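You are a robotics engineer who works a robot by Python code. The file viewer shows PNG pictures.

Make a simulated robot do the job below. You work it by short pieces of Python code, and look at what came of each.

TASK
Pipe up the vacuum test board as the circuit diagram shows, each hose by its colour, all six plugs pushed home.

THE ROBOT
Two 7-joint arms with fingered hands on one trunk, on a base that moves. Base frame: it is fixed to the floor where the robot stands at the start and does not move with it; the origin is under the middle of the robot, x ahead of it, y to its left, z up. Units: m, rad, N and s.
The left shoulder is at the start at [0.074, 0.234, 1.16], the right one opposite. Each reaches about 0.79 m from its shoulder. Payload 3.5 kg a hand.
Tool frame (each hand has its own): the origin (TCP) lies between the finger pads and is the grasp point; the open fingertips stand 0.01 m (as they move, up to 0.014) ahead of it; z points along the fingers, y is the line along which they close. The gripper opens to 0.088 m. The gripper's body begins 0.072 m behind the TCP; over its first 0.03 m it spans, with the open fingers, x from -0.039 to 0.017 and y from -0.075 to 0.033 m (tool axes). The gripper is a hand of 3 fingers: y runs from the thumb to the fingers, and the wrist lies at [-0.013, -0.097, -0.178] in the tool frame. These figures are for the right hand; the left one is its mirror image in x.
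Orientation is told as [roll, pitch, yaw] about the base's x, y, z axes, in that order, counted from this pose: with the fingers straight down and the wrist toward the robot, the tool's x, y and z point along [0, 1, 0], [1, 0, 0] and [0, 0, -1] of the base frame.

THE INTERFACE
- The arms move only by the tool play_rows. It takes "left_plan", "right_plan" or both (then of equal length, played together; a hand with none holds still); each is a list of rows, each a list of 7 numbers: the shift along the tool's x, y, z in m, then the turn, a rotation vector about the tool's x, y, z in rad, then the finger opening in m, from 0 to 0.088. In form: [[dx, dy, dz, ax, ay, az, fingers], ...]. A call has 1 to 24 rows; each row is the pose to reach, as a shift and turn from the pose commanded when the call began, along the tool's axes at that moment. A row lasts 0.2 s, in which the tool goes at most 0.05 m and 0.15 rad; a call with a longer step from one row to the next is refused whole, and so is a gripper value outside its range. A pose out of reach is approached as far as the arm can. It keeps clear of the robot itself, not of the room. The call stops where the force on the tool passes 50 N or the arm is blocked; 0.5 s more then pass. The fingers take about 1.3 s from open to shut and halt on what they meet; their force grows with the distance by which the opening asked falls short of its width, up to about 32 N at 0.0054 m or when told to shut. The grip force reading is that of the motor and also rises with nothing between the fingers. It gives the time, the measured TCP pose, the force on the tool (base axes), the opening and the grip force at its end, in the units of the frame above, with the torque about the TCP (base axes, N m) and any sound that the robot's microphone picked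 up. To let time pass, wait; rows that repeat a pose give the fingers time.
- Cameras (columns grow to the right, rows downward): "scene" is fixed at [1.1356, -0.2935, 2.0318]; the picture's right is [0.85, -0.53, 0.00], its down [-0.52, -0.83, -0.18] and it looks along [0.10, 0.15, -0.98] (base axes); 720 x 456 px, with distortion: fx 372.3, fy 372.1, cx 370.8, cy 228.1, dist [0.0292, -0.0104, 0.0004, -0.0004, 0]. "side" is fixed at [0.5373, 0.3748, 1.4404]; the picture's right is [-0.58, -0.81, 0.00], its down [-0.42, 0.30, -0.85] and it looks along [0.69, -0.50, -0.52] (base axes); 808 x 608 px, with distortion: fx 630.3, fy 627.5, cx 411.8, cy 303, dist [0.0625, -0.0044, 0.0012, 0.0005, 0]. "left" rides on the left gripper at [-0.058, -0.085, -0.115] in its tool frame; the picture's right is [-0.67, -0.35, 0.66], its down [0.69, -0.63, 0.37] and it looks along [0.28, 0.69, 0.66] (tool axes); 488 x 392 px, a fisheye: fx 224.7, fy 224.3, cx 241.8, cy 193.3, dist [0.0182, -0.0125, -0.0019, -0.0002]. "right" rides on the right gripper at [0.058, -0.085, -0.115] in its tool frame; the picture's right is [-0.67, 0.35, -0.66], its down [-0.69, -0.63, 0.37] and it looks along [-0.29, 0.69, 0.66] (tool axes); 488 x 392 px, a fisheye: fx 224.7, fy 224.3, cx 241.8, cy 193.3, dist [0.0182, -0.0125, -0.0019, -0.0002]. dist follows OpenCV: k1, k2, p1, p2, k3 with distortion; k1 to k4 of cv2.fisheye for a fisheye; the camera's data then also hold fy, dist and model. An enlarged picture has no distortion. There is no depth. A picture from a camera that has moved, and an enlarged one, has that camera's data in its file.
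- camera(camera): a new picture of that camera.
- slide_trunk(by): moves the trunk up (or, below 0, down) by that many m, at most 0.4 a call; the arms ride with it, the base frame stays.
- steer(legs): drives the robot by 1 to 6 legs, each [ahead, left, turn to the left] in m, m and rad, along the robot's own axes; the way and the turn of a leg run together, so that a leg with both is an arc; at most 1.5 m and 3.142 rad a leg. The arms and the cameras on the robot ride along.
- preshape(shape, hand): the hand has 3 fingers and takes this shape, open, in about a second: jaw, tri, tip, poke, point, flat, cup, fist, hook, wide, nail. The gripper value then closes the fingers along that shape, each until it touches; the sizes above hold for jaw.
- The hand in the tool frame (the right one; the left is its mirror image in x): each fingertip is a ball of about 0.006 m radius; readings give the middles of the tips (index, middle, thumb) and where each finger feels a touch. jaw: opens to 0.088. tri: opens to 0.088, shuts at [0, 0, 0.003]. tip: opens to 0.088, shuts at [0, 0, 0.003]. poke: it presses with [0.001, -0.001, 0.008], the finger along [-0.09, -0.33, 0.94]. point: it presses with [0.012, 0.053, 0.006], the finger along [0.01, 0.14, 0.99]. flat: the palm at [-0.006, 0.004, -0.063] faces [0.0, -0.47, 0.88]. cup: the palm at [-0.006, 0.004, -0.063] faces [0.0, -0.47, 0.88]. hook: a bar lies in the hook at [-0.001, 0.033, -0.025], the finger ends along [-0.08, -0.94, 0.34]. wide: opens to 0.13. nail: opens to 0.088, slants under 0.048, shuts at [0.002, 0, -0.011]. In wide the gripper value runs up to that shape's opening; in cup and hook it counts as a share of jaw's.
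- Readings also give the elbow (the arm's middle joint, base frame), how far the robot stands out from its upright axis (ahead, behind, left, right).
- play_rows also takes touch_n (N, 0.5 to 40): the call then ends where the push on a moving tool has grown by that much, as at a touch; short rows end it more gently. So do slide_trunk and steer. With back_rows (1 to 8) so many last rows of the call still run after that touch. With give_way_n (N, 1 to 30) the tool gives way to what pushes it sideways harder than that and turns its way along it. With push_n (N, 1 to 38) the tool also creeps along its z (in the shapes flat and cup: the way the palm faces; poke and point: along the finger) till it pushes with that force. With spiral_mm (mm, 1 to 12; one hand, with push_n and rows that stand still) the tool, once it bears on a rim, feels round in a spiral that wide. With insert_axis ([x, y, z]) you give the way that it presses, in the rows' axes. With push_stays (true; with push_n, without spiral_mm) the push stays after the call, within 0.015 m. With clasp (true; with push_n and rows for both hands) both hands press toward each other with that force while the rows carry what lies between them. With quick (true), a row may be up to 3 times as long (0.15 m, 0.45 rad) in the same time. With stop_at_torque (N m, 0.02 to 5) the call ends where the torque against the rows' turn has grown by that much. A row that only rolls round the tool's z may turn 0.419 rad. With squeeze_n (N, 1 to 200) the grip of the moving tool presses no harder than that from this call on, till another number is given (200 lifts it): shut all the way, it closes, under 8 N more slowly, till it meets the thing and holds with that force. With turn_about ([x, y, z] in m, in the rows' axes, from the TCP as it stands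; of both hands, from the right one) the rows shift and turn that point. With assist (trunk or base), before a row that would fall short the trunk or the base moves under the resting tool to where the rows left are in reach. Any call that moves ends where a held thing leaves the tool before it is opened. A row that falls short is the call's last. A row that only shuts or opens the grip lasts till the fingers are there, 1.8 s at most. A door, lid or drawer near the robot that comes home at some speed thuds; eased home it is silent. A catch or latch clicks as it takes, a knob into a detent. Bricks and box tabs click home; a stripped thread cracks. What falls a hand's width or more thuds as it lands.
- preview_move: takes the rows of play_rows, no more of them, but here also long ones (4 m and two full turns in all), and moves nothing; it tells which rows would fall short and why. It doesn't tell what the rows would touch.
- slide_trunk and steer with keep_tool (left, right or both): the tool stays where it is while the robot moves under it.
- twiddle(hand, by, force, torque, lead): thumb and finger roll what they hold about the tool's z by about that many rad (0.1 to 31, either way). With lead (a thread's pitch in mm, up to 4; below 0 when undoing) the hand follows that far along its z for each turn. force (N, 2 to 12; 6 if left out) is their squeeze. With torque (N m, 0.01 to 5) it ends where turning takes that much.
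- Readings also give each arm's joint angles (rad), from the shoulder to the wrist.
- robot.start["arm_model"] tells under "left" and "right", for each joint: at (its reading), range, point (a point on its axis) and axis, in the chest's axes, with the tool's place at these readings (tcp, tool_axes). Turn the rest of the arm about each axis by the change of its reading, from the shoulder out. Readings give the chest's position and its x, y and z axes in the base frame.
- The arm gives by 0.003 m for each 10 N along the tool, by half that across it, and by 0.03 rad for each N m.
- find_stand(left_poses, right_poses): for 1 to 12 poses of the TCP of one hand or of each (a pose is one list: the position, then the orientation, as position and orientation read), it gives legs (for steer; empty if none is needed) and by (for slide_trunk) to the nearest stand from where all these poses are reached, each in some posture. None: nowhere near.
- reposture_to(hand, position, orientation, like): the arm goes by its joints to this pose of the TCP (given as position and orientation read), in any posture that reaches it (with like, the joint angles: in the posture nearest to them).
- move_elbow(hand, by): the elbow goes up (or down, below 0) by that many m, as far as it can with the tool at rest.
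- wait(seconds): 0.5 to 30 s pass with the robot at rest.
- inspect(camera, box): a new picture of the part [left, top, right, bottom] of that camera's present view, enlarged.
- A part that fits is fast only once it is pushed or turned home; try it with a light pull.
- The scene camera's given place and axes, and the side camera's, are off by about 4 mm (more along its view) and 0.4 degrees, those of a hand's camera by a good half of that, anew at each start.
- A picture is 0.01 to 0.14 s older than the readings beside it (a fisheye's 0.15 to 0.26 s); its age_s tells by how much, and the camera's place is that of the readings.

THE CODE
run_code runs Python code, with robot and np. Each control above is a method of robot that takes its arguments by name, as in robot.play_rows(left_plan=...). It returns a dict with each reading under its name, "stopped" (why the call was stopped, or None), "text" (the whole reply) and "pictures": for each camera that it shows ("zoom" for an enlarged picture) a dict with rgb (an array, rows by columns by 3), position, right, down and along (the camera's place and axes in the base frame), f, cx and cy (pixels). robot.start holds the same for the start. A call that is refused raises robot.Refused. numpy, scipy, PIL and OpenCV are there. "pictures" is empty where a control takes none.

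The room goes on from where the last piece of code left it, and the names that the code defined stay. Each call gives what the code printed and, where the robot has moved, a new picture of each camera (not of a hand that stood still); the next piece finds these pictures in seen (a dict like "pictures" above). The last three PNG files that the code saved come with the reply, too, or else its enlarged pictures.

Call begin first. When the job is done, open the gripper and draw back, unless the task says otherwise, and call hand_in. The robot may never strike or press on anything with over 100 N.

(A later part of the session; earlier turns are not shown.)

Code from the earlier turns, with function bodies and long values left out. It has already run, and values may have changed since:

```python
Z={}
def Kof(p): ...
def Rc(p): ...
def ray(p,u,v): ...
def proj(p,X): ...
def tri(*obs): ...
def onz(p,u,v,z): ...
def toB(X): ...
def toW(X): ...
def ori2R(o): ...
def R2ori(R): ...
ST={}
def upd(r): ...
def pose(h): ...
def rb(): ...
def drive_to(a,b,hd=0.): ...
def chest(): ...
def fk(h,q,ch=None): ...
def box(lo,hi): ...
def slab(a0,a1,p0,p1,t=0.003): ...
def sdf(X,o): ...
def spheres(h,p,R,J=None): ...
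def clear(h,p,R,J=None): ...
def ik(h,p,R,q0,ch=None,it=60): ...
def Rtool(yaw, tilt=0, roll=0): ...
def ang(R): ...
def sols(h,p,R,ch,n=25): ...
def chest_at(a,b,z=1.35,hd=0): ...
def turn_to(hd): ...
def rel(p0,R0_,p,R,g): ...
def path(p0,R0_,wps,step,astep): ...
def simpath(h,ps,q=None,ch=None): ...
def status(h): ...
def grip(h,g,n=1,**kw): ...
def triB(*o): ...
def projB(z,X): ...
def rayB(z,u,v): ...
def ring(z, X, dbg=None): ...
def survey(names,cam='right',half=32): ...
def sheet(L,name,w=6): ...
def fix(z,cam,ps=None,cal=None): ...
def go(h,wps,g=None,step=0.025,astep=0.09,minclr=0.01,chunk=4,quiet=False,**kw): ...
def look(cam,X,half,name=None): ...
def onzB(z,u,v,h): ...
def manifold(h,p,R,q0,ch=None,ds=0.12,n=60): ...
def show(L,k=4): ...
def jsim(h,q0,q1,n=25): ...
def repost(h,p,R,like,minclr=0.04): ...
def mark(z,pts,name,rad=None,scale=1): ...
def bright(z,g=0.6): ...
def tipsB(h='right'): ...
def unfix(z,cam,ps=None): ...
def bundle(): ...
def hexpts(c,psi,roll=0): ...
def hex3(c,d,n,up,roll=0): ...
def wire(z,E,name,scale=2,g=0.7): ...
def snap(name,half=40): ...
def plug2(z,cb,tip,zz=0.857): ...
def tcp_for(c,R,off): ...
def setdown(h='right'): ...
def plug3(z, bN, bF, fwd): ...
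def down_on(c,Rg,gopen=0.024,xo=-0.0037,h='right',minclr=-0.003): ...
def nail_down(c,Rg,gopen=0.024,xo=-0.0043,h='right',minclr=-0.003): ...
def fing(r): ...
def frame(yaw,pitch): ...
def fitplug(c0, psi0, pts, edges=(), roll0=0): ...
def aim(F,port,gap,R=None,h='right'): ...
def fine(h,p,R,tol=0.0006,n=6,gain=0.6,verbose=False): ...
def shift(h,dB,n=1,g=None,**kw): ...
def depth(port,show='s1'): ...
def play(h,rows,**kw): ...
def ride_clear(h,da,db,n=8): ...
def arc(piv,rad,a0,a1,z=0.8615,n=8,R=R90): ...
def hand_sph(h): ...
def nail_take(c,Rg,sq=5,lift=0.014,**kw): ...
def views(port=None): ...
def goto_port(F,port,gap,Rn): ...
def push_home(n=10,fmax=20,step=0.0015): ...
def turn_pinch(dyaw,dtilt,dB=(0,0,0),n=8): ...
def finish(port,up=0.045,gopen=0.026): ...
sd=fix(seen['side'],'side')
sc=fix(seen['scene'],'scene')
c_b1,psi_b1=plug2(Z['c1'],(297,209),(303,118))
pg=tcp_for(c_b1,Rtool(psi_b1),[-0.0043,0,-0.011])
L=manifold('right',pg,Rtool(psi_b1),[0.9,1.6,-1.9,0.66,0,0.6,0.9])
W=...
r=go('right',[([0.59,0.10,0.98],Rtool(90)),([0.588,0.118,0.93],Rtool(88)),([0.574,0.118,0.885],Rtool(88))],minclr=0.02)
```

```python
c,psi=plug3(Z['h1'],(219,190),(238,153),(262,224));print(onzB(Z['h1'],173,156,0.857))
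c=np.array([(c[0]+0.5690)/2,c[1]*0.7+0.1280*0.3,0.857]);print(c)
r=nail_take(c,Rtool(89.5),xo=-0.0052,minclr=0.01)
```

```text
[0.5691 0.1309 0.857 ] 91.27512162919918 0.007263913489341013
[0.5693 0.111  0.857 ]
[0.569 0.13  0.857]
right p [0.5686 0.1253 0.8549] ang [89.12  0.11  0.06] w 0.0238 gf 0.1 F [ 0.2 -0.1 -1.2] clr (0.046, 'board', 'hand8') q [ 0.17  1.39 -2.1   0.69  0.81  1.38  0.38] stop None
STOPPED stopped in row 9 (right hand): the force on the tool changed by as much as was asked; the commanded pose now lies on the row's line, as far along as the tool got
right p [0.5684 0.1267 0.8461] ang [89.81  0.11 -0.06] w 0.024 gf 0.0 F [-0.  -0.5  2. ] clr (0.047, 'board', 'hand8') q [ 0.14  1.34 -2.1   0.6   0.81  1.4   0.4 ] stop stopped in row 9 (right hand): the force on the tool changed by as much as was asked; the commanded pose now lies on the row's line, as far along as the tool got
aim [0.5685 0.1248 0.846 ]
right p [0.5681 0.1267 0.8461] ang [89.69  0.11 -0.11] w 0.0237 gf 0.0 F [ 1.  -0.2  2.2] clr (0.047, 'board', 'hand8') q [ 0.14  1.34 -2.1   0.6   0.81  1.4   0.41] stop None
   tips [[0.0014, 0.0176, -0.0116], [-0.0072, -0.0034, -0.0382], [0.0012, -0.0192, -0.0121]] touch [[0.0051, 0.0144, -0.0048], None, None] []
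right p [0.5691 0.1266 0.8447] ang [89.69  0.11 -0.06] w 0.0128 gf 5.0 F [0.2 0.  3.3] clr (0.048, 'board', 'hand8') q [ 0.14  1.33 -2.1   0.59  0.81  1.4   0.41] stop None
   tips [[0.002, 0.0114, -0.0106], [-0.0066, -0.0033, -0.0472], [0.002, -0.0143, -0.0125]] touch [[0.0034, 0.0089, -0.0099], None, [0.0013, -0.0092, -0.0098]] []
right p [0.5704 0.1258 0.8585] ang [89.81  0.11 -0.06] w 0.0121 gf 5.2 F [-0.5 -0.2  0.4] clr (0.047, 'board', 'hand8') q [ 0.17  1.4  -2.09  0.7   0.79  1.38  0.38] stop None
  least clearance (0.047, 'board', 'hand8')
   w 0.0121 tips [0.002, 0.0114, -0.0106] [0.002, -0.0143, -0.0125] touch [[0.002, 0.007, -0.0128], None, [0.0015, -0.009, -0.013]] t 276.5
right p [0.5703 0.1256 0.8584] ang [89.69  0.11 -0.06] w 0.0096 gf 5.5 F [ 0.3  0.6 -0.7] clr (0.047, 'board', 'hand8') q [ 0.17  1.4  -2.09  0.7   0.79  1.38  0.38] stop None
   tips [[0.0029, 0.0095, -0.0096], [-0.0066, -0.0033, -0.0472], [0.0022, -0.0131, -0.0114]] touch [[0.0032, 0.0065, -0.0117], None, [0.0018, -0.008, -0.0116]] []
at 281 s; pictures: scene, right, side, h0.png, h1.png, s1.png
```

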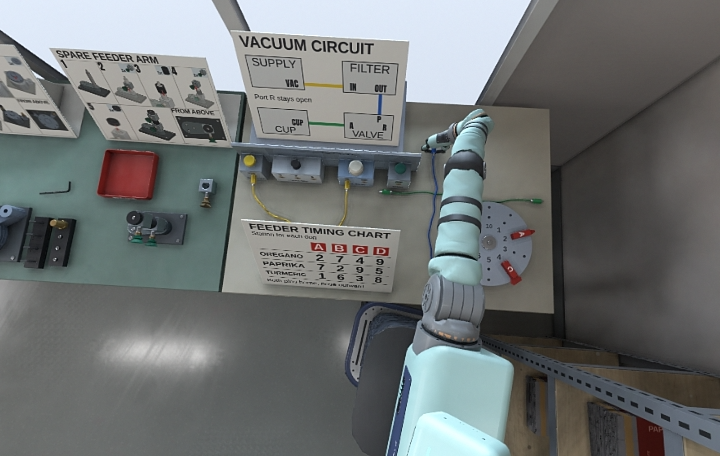

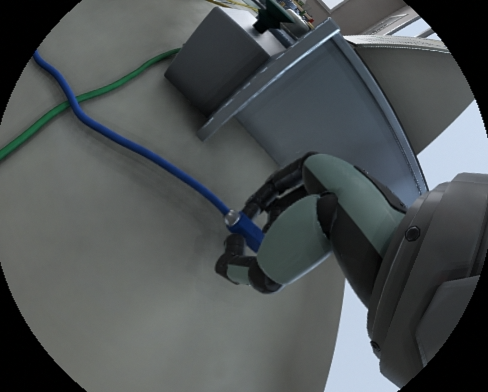

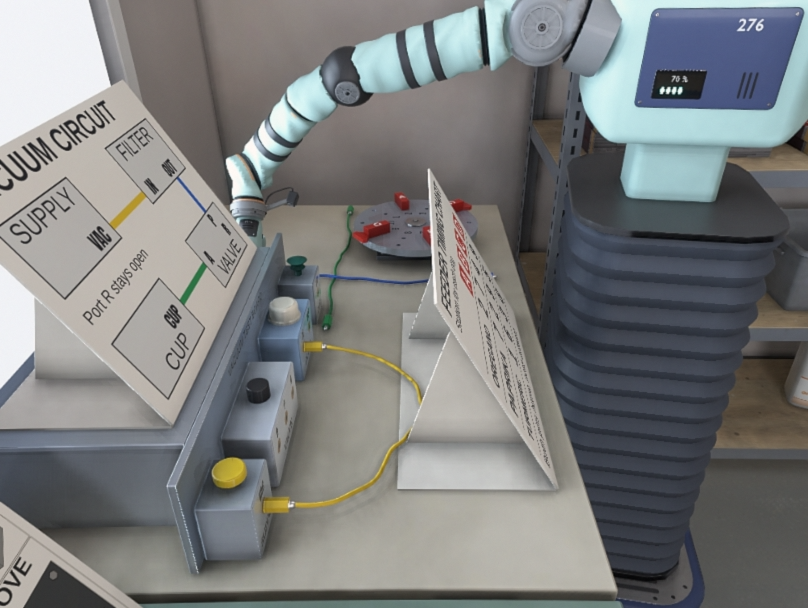

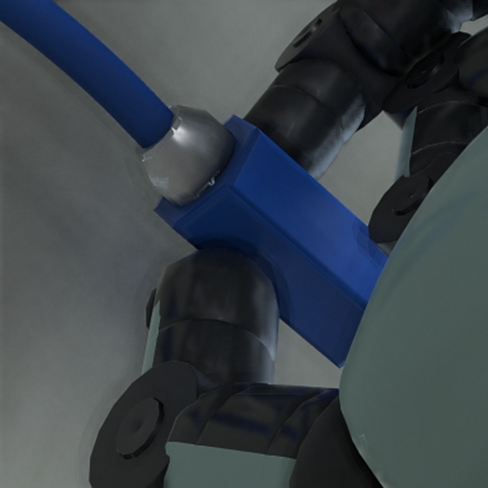

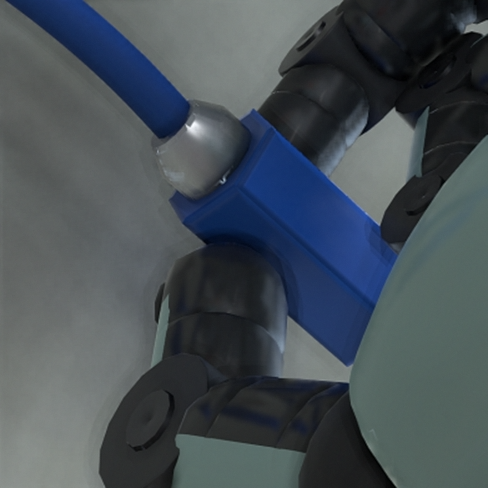

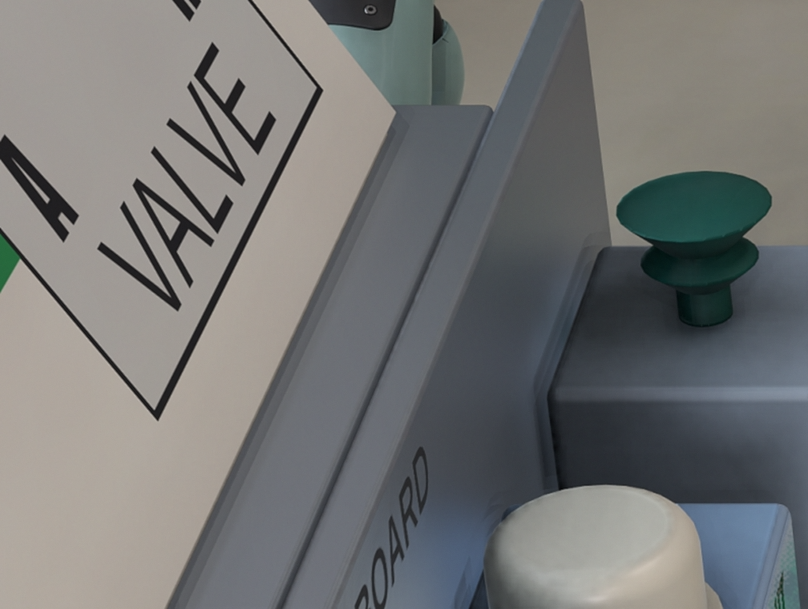

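```python
r=play('right',[[0,0,0,0,0,0,0.0]]*15)
if ST['right_gripper_width']>0.0085:
    r=go('right',[([0.58,0.105,0.91],Rtool(90)),([0.578,0.05,0.96],Rtool(92)),([0.555,-0.01,0.975],Rtool(95))],step=0.012,chunk=8,minclr=0.01);fing(r)
upd(robot.wait(seconds=0.5));look('right',tipsB()[[0,2]].mean(0),40,'h1')
```

```text
right p [0.5703 0.1256 0.8584] ang [89.69  0.11 -0.06] w 0.0096 gf 4.8 F [ 0.3  0.7 -0.4] clr (0.047, 'board', 'hand8') q [ 0.17  1.4  -2.09  0.7   0.79  1.38  0.38] stop None
   tips [[0.0029, 0.0095, -0.0096], [-0.0066, -0.0033, -0.0472], [0.0022, -0.0131, -0.0114]] touch [[0.0034, 0.0055, -0.0111], None, [0.0023, -0.0081, -0.0106]] []
right p [ 0.5539 -0.0115  0.9757] ang [95.02 -0.06  0.23] w 0.0096 gf 5.5 F [0.  0.  0.3] clr (0.066, 'board', 'hand8') q [ 0.37  2.1  -1.97  1.82  0.72  0.92  0.11] stop None
  least clearance (0.014, 'board', 'hand8')
   w 0.0096 tips [0.0029, 0.0095, -0.0096] [0.0022, -0.0131, -0.0114] touch [[0.0027, 0.0059, -0.0113], None, [0.0018, -0.0085, -0.0111]] t 288.8
at 289 s; pictures: scene, right, side, h1.png
```

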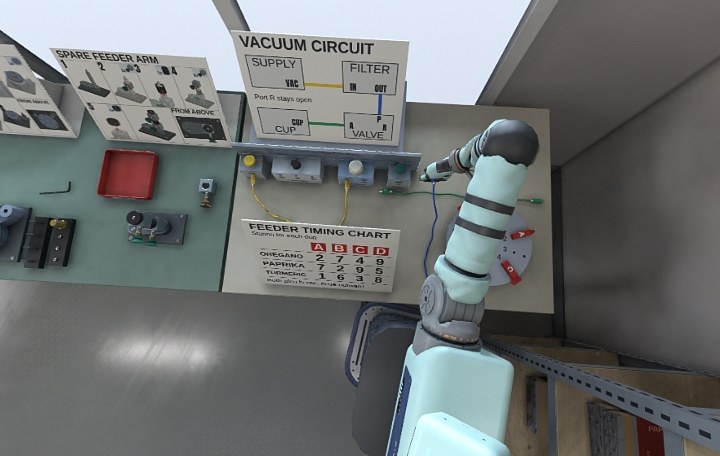

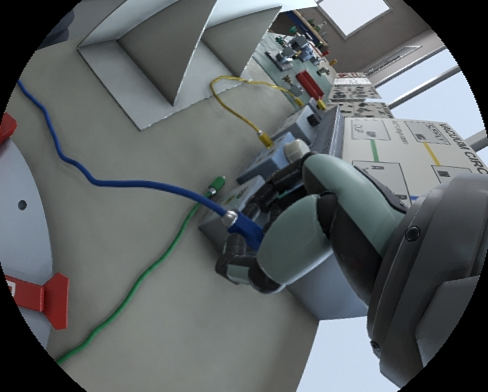

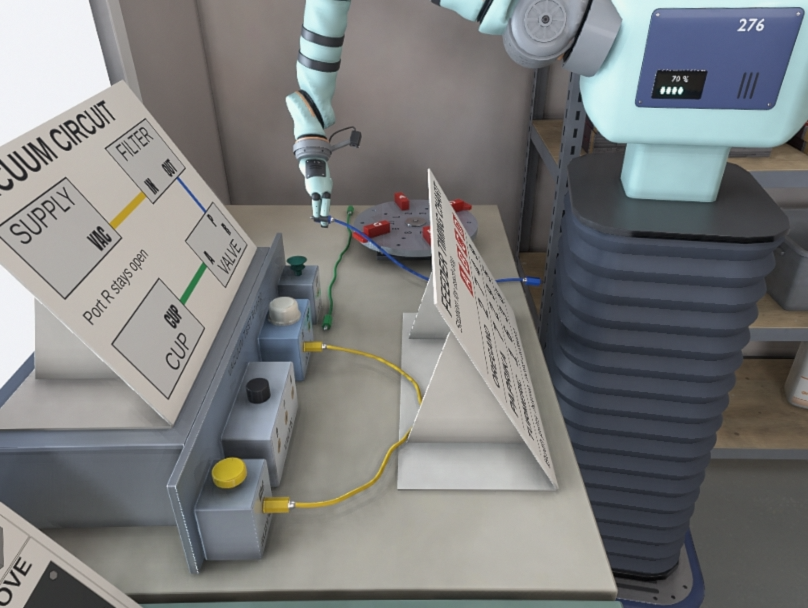

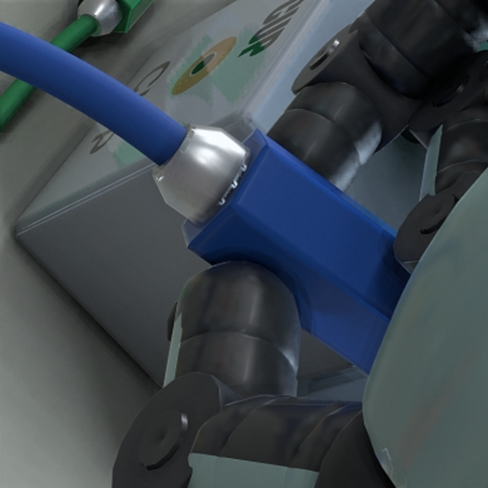

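```python
z=look('side',[0.56,-0.37,0.857],45,'s1')
print(onzB(z,404,304,0.857))
```

```text
[ 0.5603 -0.3688  0.857 ]
at 289 s; pictures: s1.png
```

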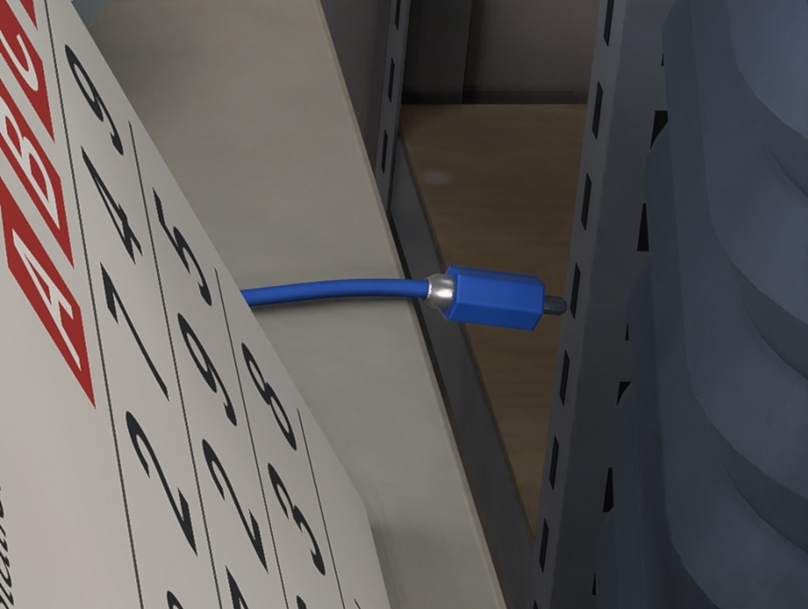

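```python
r=go('right',[([0.555,-0.005,1.02],Rtool(95)),([0.555,0.02,1.05],Rtool(95))],step=0.005,chunk=20,minclr=0.01,touch_n=2.5);fing(r)
upd(robot.wait(seconds=0.5));z=look('side',[0.56,-0.34,0.857],55,'s1')
```

```text
right p [0.5582 0.0224 1.0504] ang [95.14  0.   -0.29] w 0.0069 gf 5.3 F [-1.1 -0.  -0.5] clr (0.108, 'board', 'hand8') q [ 0.34  2.27 -1.88  1.76  0.45  1.03  0.36] stop None
  least clearance (0.108, 'board', 'hand8')
   w 0.0069 tips [0.0031, 0.0085, -0.0108] [0.003, -0.0115, -0.012] touch [[0.0029, 0.006, -0.0112], None, [0.0029, -0.008, -0.0117]] t 293.2
at 294 s; pictures: scene, right, side, s1.png
```

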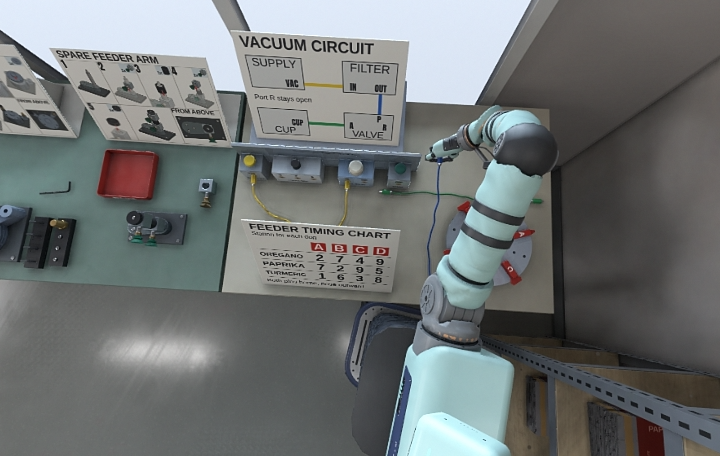

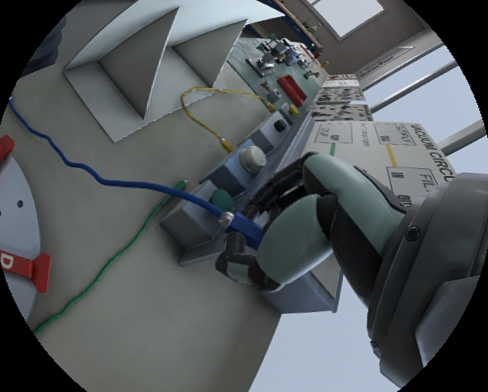

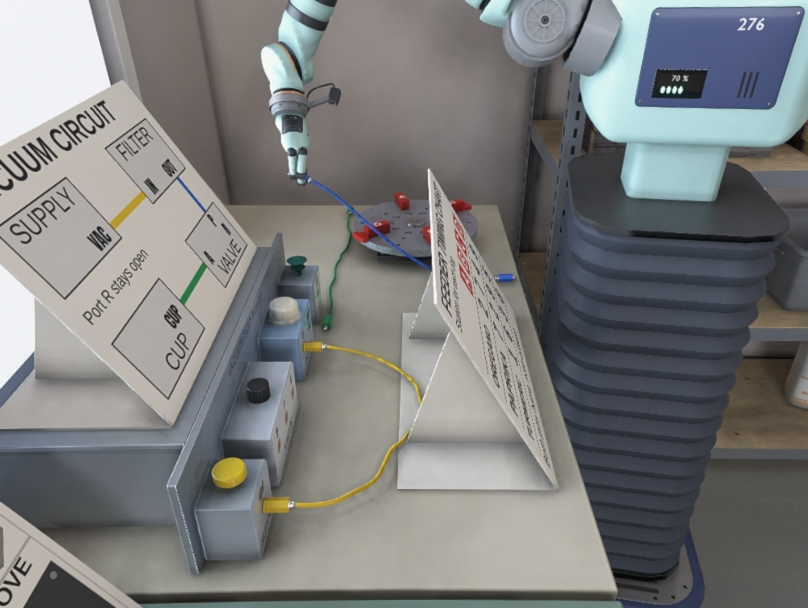

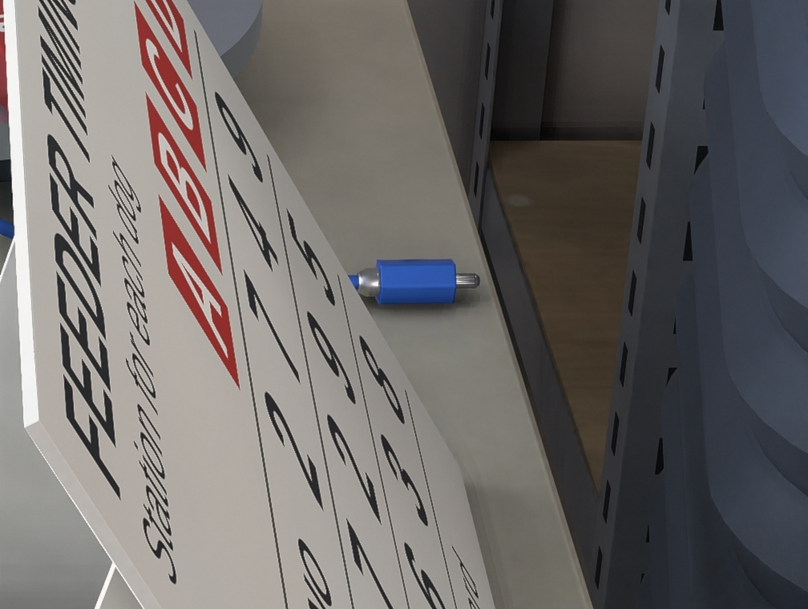

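```python
X=tipsB()[[0,2]].mean(0);look('right',X,40,'h1');look('side',X,40,'s1');status('right')
```

```text
right p [0.5581 0.0225 1.0504] ang [95.02  0.   -0.29] w 0.0069 gf 4.8 F [-0.3 -0.7 -0.7] clr (0.108, 'board', 'hand8') q [ 0.34  2.27 -1.88  1.76  0.45  1.03  0.36] stop None
at 294 s; pictures: h1.png, s1.png
```

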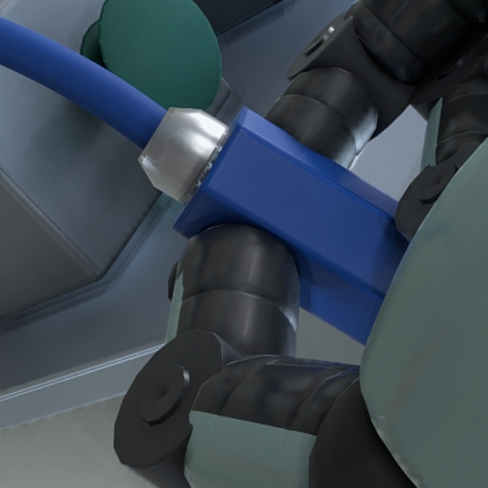

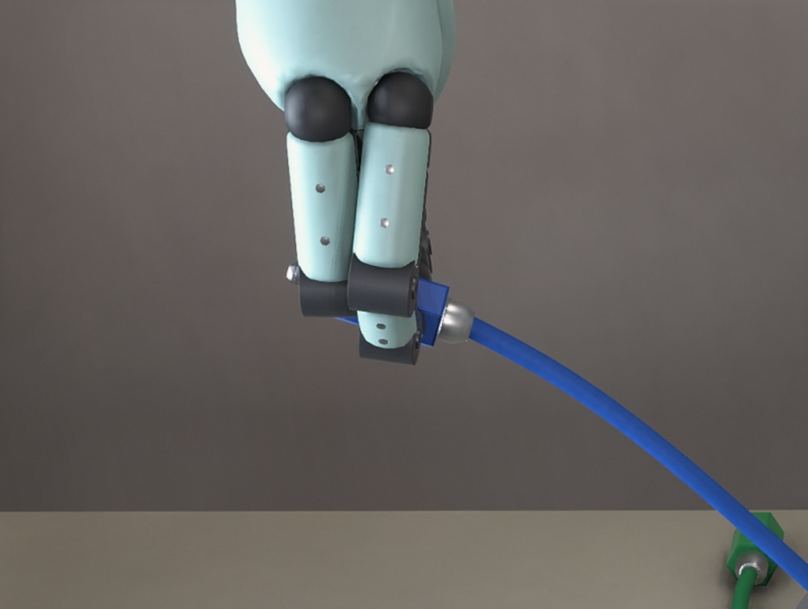

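```python
W=[([0.48,0.015,1.04],Rtool(100)),([0.40,0.0,1.02],Rtool(105)),([0.34,-0.035,0.97],Rtool(110)),([0.30,-0.055,0.93],Rtool(110))]
print(simpath('right',path(*pose('right'),W,0.025,0.09)))
r=go('right',W,step=0.012,chunk=6,minclr=0.008);fing(r)
upd(robot.wait(seconds=0.5));look('right',tipsB()[[0,2]].mean(0),40,'h1');look('side',[0.45,-0.16,0.87],90,'s1')
```

```text
((0.036, 'k3', 'hand9'), 0, array([ 0.42,  1.72, -1.27,  1.7 , -0.28,  0.31,  1.44]))
right p [ 0.3011 -0.0568  0.9273] ang [110.03   0.17  -0.06] w 0.0066 gf 5.0 F [-0.6 -0.3  0.8] clr (0.037, 'k3', 'hand9') q [ 0.4   1.74 -1.27  1.72 -0.21  0.31  1.36] stop None
  least clearance (0.037, 'k3', 'hand9')
   w 0.0066 tips [0.0031, 0.0085, -0.0108] [0.002, -0.0113, -0.0111] touch [[0.0033, 0.0062, -0.0112], None, [0.002, -0.0081, -0.0105]] t 302.1
at 303 s; pictures: scene, right, side, h1.png, s1.png
```

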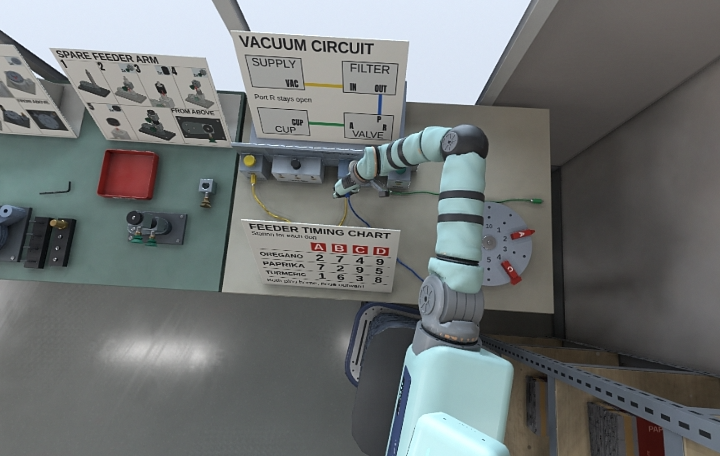

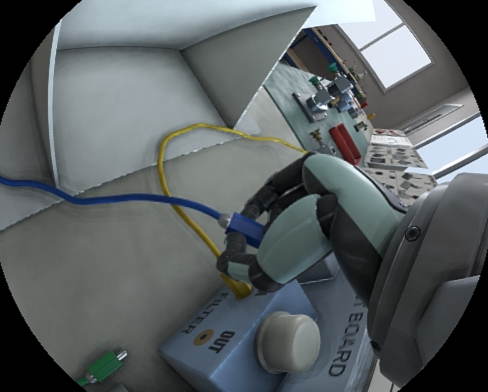

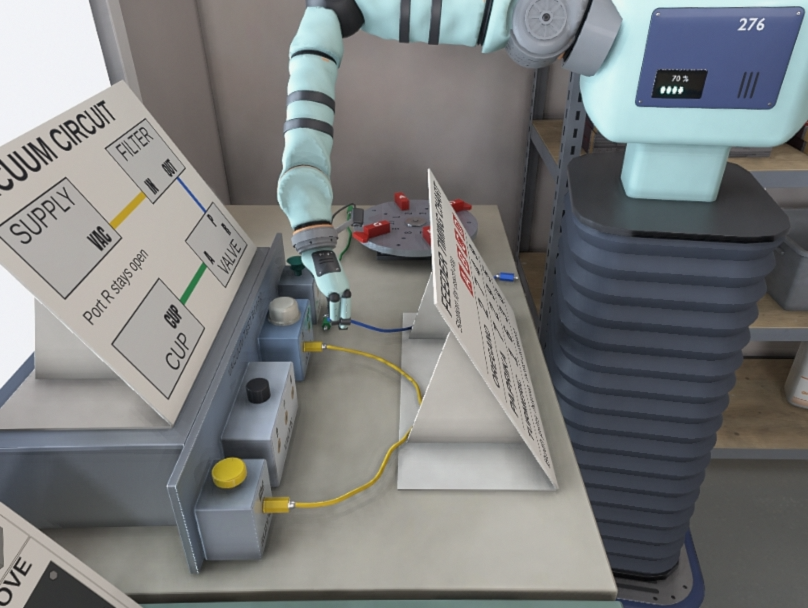

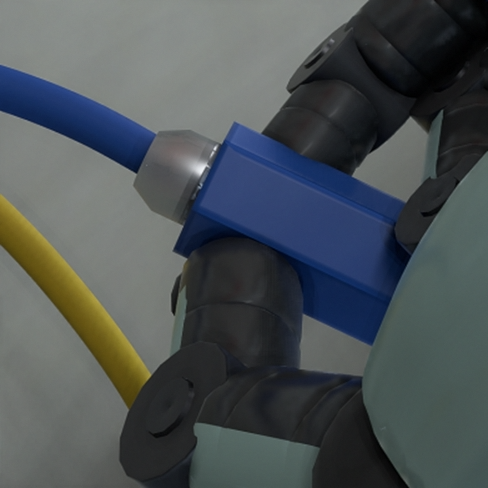

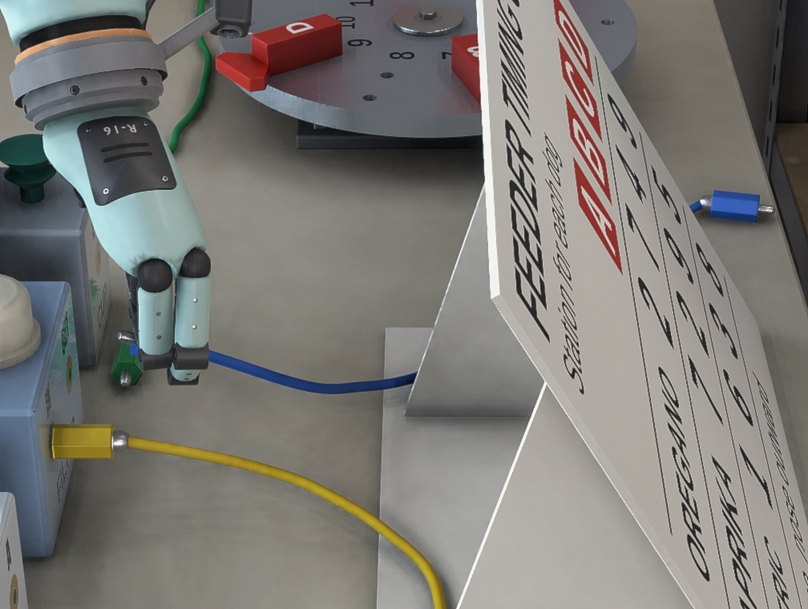

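```python
r=go('right',[([0.23,-0.052,0.915],Rtool(105)),([0.17,-0.055,0.89],Rtool(100)),([0.16,-0.058,0.865],Rtool(100))],step=0.008,chunk=10,minclr=0.005,touch_n=3);fing(r)
upd(robot.wait(seconds=0.5));look('right',tipsB()[[0,2]].mean(0),40,'h1');look('side',[0.3,-0.10,0.87],90,'s1');look('scene',[0.5,-0.2,0.857],45,'c1')
```

```text
right p [ 0.1574 -0.0564  0.8649] ang [99.78  0.06  0.11] w 0.0062 gf 5.2 F [0.  0.  0.4] clr (0.027, 'valve', 'hand4') q [ 0.86  1.29 -1.64  1.25 -0.42  0.22  1.88] stop None
  least clearance (0.027, 'valve', 'hand4')
   w 0.0062 tips [0.0027, 0.0079, -0.01] [0.003, -0.0119, -0.0128] touch [[0.0034, 0.0062, -0.0108], None, [0.0035, -0.0081, -0.0106]] t 311.3
at 312 s; pictures: scene, right, side, h1.png, s1.png, c1.png
```

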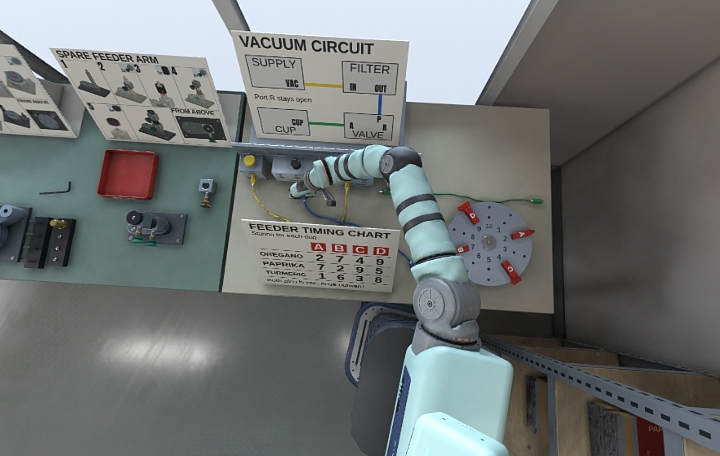

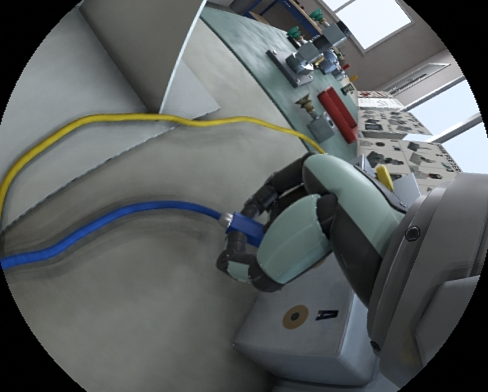

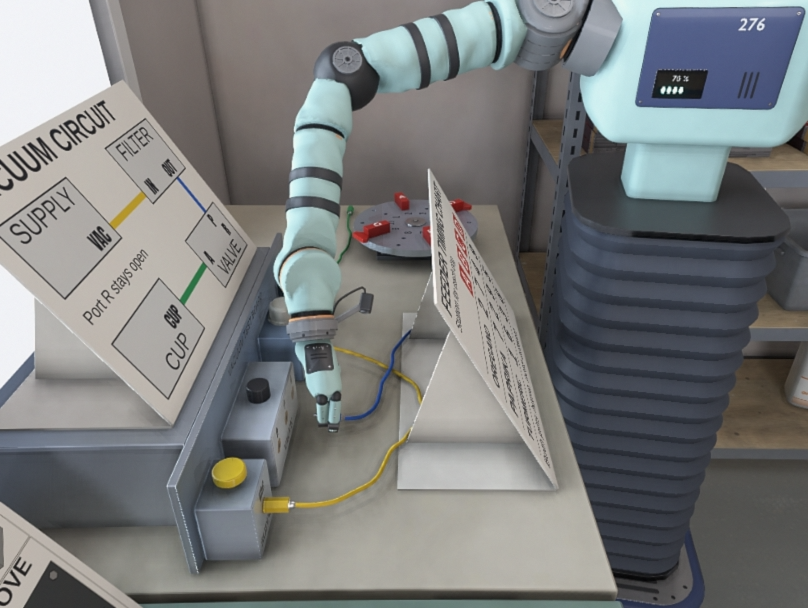

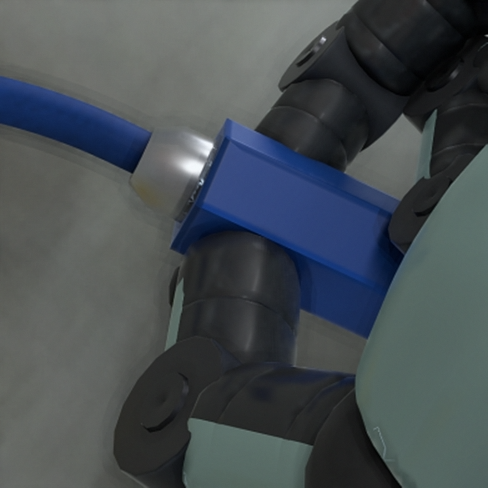

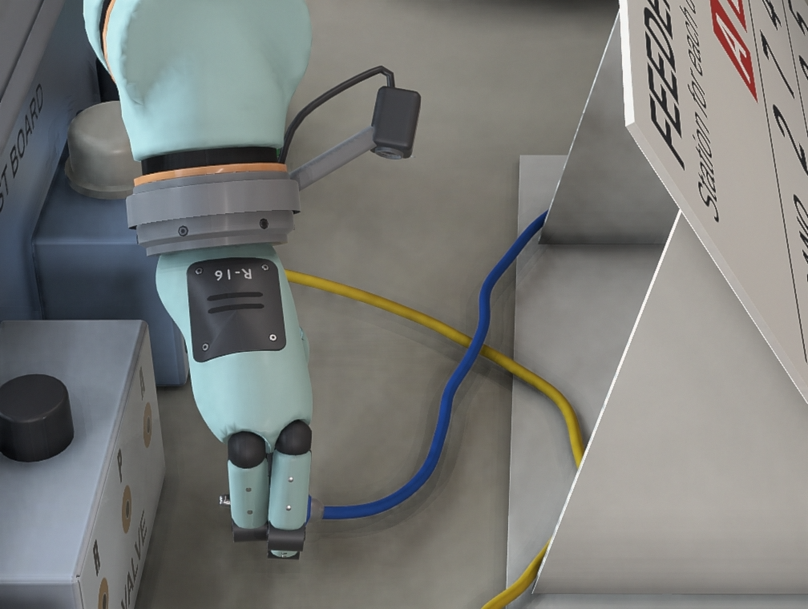

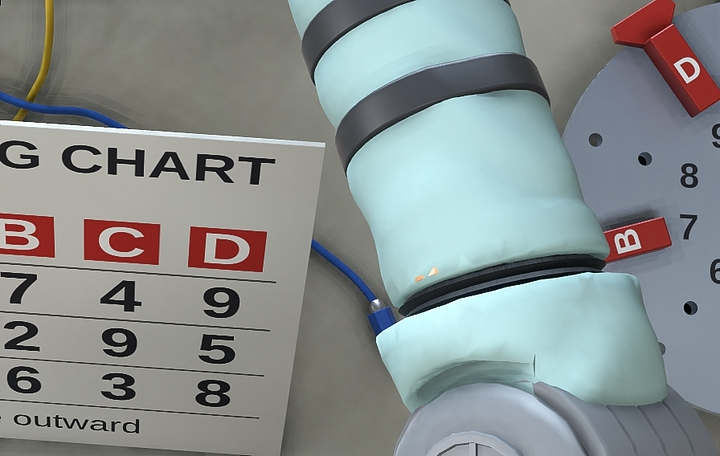

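```python
r=go('right',[([0.162,-0.058,0.856],Rtool(105))],step=0.004,chunk=10,minclr=0.005)
setdown()
play('right',[[0,0,-0.0005,0,0,0,0.019]]*3)
upd(robot.wait(seconds=0.7));X=tipsB()[[0,2]].mean(0);look('right',X,45,'h1');look('side',X,40,'s1');look('scene',X,26,'c1')
```

```text
right p [ 0.1638 -0.0581  0.8565] ang [105.16  -0.06  -0.11] w 0.0059 gf 5.3 F [-0.   0.4 -0.3] clr (0.022, 'valve', 'hand4') q [ 0.78  1.26 -1.54  1.19 -0.45  0.33  1.73] stop None
  least clearance (0.022, 'valve', 'hand4')
STOPPED stopped in row 5 (right hand): the force on the tool changed by as much as was asked; the commanded pose now lies on the row's line, as far along as the tool got
right p [ 0.1636 -0.0582  0.8466] ang [105.16  -0.06  -0.11] w 0.0061 gf 5.1 F [-0.4  0.8  1.2] clr (0.018, 'valve', 'hand4') q [ 0.76  1.24 -1.52  1.16 -0.45  0.33  1.7 ] stop stopped in row 5 (right hand): the force on the tool changed by as much as was asked; the commanded pose now lies on the row's line, as far along as the tool got
right p [ 0.1636 -0.0577  0.8469] ang [105.16  -0.11  -0.11] w 0.0195 gf 0.1 F [-0.   0.4  0. ] clr (0.018, 'valve', 'hand4') q [ 0.76  1.24 -1.52  1.16 -0.45  0.33  1.7 ] stop None
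   tips [[0.0021, 0.0149, -0.0102], [-0.0069, -0.0032, -0.0397], [0.0022, -0.0165, -0.0121]] touch None []
at 317 s; pictures: scene, right, side, h1.png, s1.png, c1.png
```

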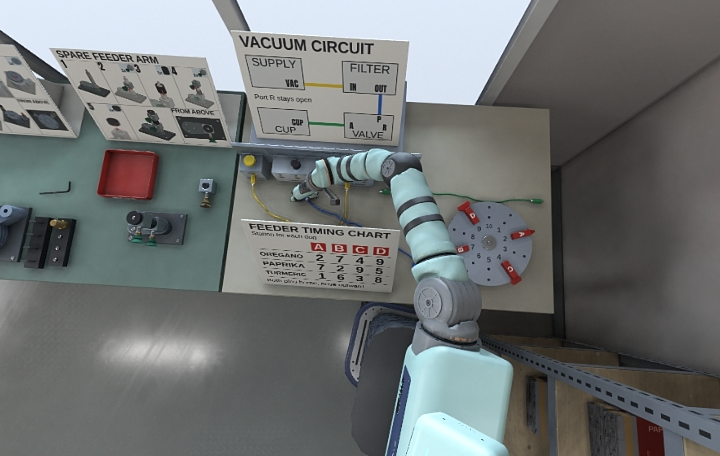

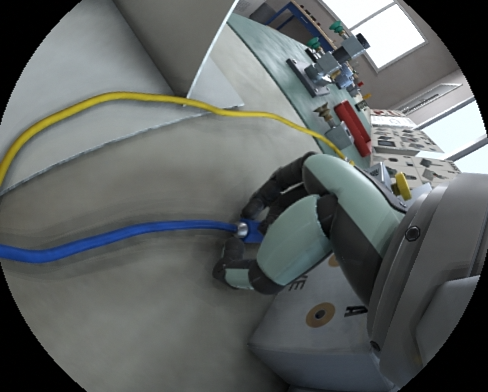

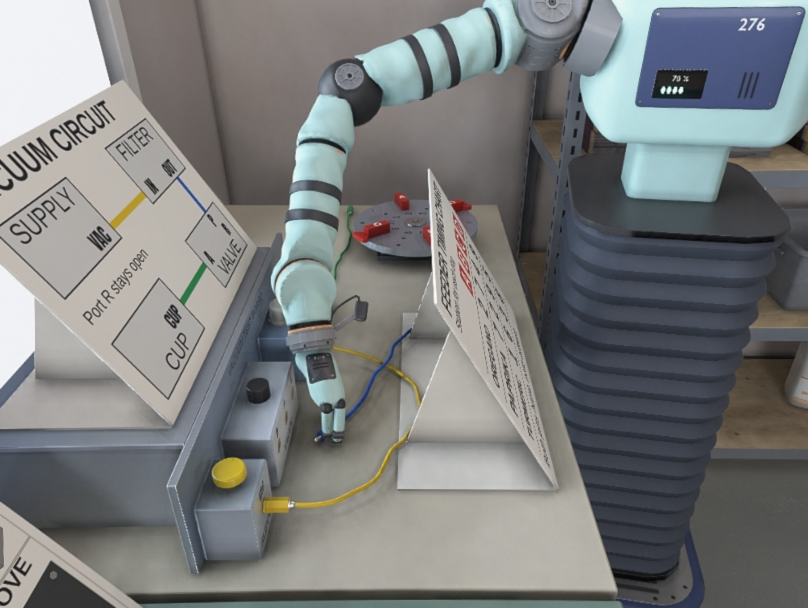

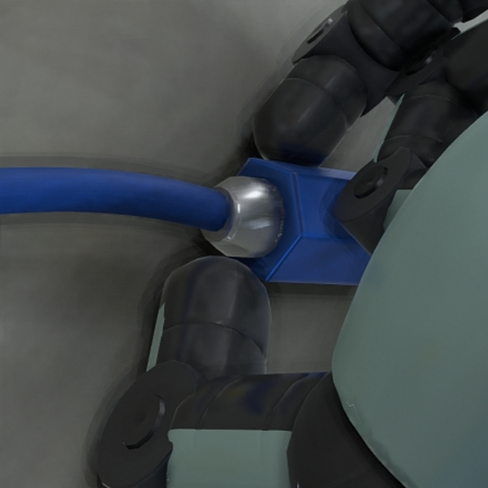

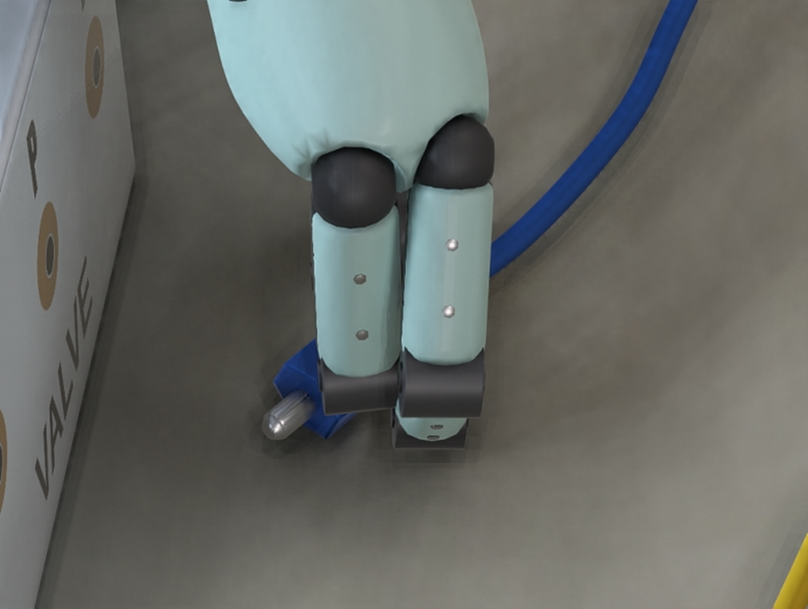

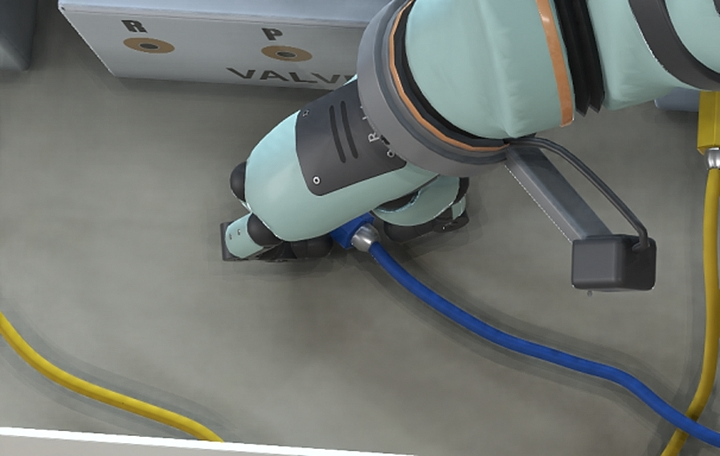

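```python
play('right',[[0,0,0,0,0,0,0.026]]*2)
p,R=pose('right');r=go('right',[(p+[0,0,0.03],R),([0.165,-0.07,0.90],Rtool(115))],step=0.008,chunk=10,minclr=0.005)
upd(robot.wait(seconds=0.5));look('right',[0.15,-0.05,0.857],50,'h1');look('side',[0.15,-0.05,0.857],45,'s1')
```

```text
right p [ 0.1636 -0.0577  0.8469] ang [105.16  -0.11  -0.11] w 0.0254 gf 0.0 F [ 0.4 -0.6  0. ] clr (0.018, 'valve', 'hand4') q [ 0.76  1.24 -1.52  1.16 -0.45  0.33  1.7 ] stop None
   tips [[0.0019, 0.0195, -0.0099], [-0.0069, -0.0032, -0.0397], [0.002, -0.0194, -0.012]] touch None []
right p [ 0.1648 -0.069   0.9012] ang [114.96  -0.17  -0.  ] w 0.0259 gf 0.1 F [0.4 0.4 0. ] clr (0.045, 'valve', 'hand9') q [ 0.88  1.36 -1.59  1.31 -0.53  0.45  1.66] stop None
  least clearance (0.045, 'valve', 'hand9')
at 321 s; pictures: scene, right, side, h1.png, s1.png
```

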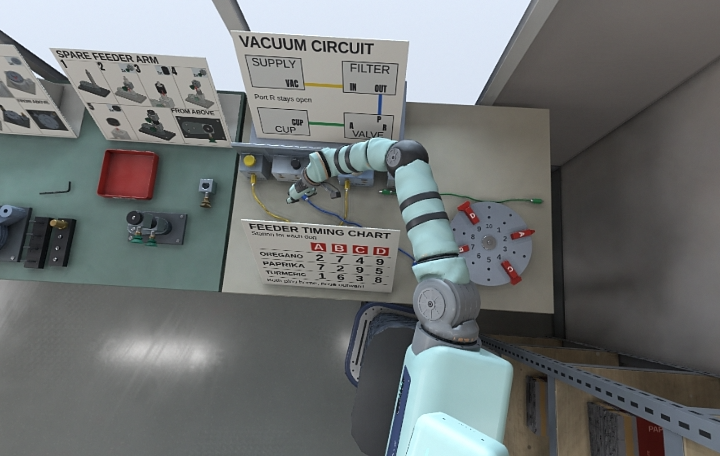

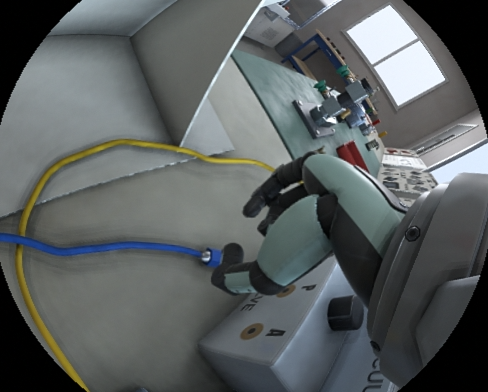

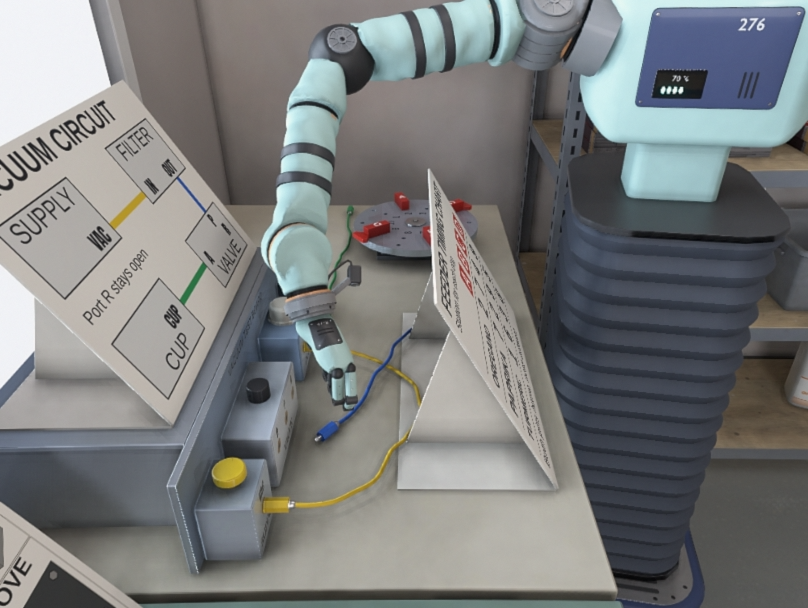

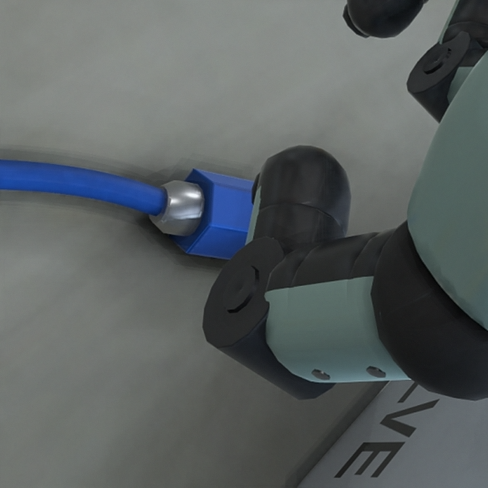

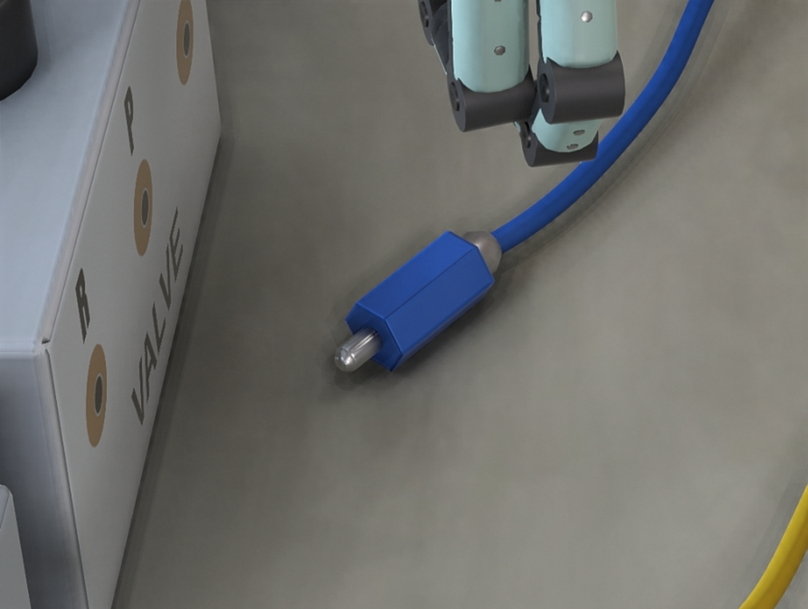

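```python
c,psi=plug2(Z['s1'],(494,244),(343,361));print(onzB(Z['h1'],158,201,0.857),onzB(Z['s1'],494,244,0.857))
c3,ps3=plug3(Z['h1'],(209,222),(213,183),(249,228))
for y in(psi,psi-7):
    Rg=Rtool(y);pg=tcp_for(c,Rg,[-0.005,0,-0.011]);print(y,simpath('right',path(*pose('right'),[(pg+[0,0,0.03],Rg),(pg,Rg)],0.01,0.1)))
```

```text
len 0.042369837170692266 c [ 0.1536 -0.0531  0.857 ] psi 141.90992740898102
[ 0.1676 -0.064   0.857 ] [ 0.1692 -0.0653  0.857 ]
[ 0.1514 -0.0514  0.857 ] 143.33417568457722 0.007234722172807782
141.90992740898102 ((0.001, 'board', 'fore0'), 0, array([ 0.82,  0.94, -1.51,  0.48, -0.69,  1.23,  0.86]))
134.90992740898102 ((0.005, 'board', 'fore0'), 0, array([ 0.8 ,  1.02, -1.49,  0.66, -0.63,  1.03,  1.04]))
at 321 s; pictures: none, as the robot has not moved
```

```python
c=np.array([0.152,-0.0518,0.857]);Rg=Rtool(128)
pg=nail_down(c,Rg,gopen=0.028,xo=0.0,minclr=0.003)
r=play('right',[[0,0,0,0,0,0,0.0]]*3,push_n=2,squeeze_n=4)
p,R=pose('right')
r=go('right',[(p+[0,0,0.004],R),(p+[0.022,-0.022,0.005],Rtool(120))],step=0.004,chunk=12,minclr=0.003);fing(r)
setdown()
play('right',[[0,0,-0.0005,0,0,0,0.028]]*3)
p,R=pose('right');r=go('right',[(p+[0,0,0.03],R),(p+[0.005,-0.012,0.052],Rtool(120))],step=0.008,chunk=10,minclr=0.005)
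upd(robot.wait(seconds=0.5));look('right',[0.17,-0.072,0.857],50,'h1');look('side',[0.17,-0.072,0.857],45,'s1')
```

```text
right p [ 0.1522 -0.0532  0.8558] ang [127.63   0.11   0.11] w 0.0278 gf 0.0 F [ 0.9  0.1 -1. ] clr (0.01, 'valve', 'hand4') q [ 0.8   1.12 -1.49  0.83 -0.58  0.86  1.22] stop None
HALT at 0 of 10 clearance (0.002, 'valve', 'hand4') 0 [ 0.79  1.03 -1.48  0.69 -0.58  0.92  1.15]
right p [ 0.1522 -0.0532  0.8558] ang [127.63   0.11   0.11] w 0.0278 gf 0.0 F [ 0.9  0.1 -1. ] clr (0.01, 'valve', 'hand4') q [ 0.8   1.12 -1.49  0.83 -0.58  0.86  1.22] stop None
aim [ 0.1516 -0.0521  0.846 ]
right p [ 0.1527 -0.0537  0.8576] ang [127.63   0.06   0.23] w 0.0034 gf 4.3 F [0.2 1.  4.3] clr (0.011, 'valve', 'hand4') q [ 0.8   1.12 -1.49  0.83 -0.58  0.86  1.22] stop None
   tips [[0.0031, 0.0042, -0.0104], [-0.0066, -0.0032, -0.0462], [0.0013, -0.0124, -0.0125]] touch [[-0.0009, 0.0016, -0.0048], None, [0.0021, -0.0096, -0.0049]] []
STOPPED stopped in row 5 (right hand): the held thing left the tool; the commanded pose is now the measured one
right p [ 0.155  -0.0561  0.8606] ang [127.46  -0.23   0.06] w 0.0001 gf 4.2 F [-0.7 -0.2 -0.1] clr (0.015, 'valve', 'hand4') q [ 0.8   1.15 -1.49  0.9  -0.58  0.82  1.25] stop stopped in row 5 (right hand): the held thing left the tool; the commanded pose is now the measured one
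   w 0.0001 tips [0.0041, 0.0014, -0.0113] [0.0026, -0.0077, -0.0127] touch None t 326.6
STOPPED stopped in row 2 (right hand): the force on the tool changed by as much as was asked; the commanded pose now lies on the row's line, as far along as the tool got
right p [ 0.1546 -0.0559  0.8583] ang [127.35  -0.29   0.06] w 0.0001 gf 4.1 F [-0.5 -0.3  3.3] clr (0.014, 'valve', 'hand4') q [ 0.8   1.14 -1.48  0.88 -0.58  0.82  1.24] stop stopped in row 2 (right hand): the force on the tool changed by as much as was asked; the commanded pose now lies on the row's line, as far along as the tool got
right p [ 0.1557 -0.0543  0.8569] ang [127.35  -0.34   0.  ] w 0.0298 gf 0.1 F [ 0.5 -0.2 -0.5] clr (0.012, 'valve', 'hand4') q [ 0.79  1.14 -1.48  0.89 -0.57  0.82  1.24] stop None
   tips [[0.0008, 0.0199, -0.0113], [-0.007, -0.0033, -0.0386], [0.0003, -0.0209, -0.0115]] touch None []
right p [ 0.1592 -0.068   0.9093] ang [120.12   0.11  -0.23] w 0.0298 gf 0.1 F [-0.2  0.1  0.2] clr (0.045, 'valve', 'hand9') q [ 0.88  1.35 -1.56  1.25 -0.58  0.58  1.56] stop None
  least clearance (0.045, 'valve', 'hand9')
at 332 s; pictures: scene, right, side, h1.png, s1.png
```

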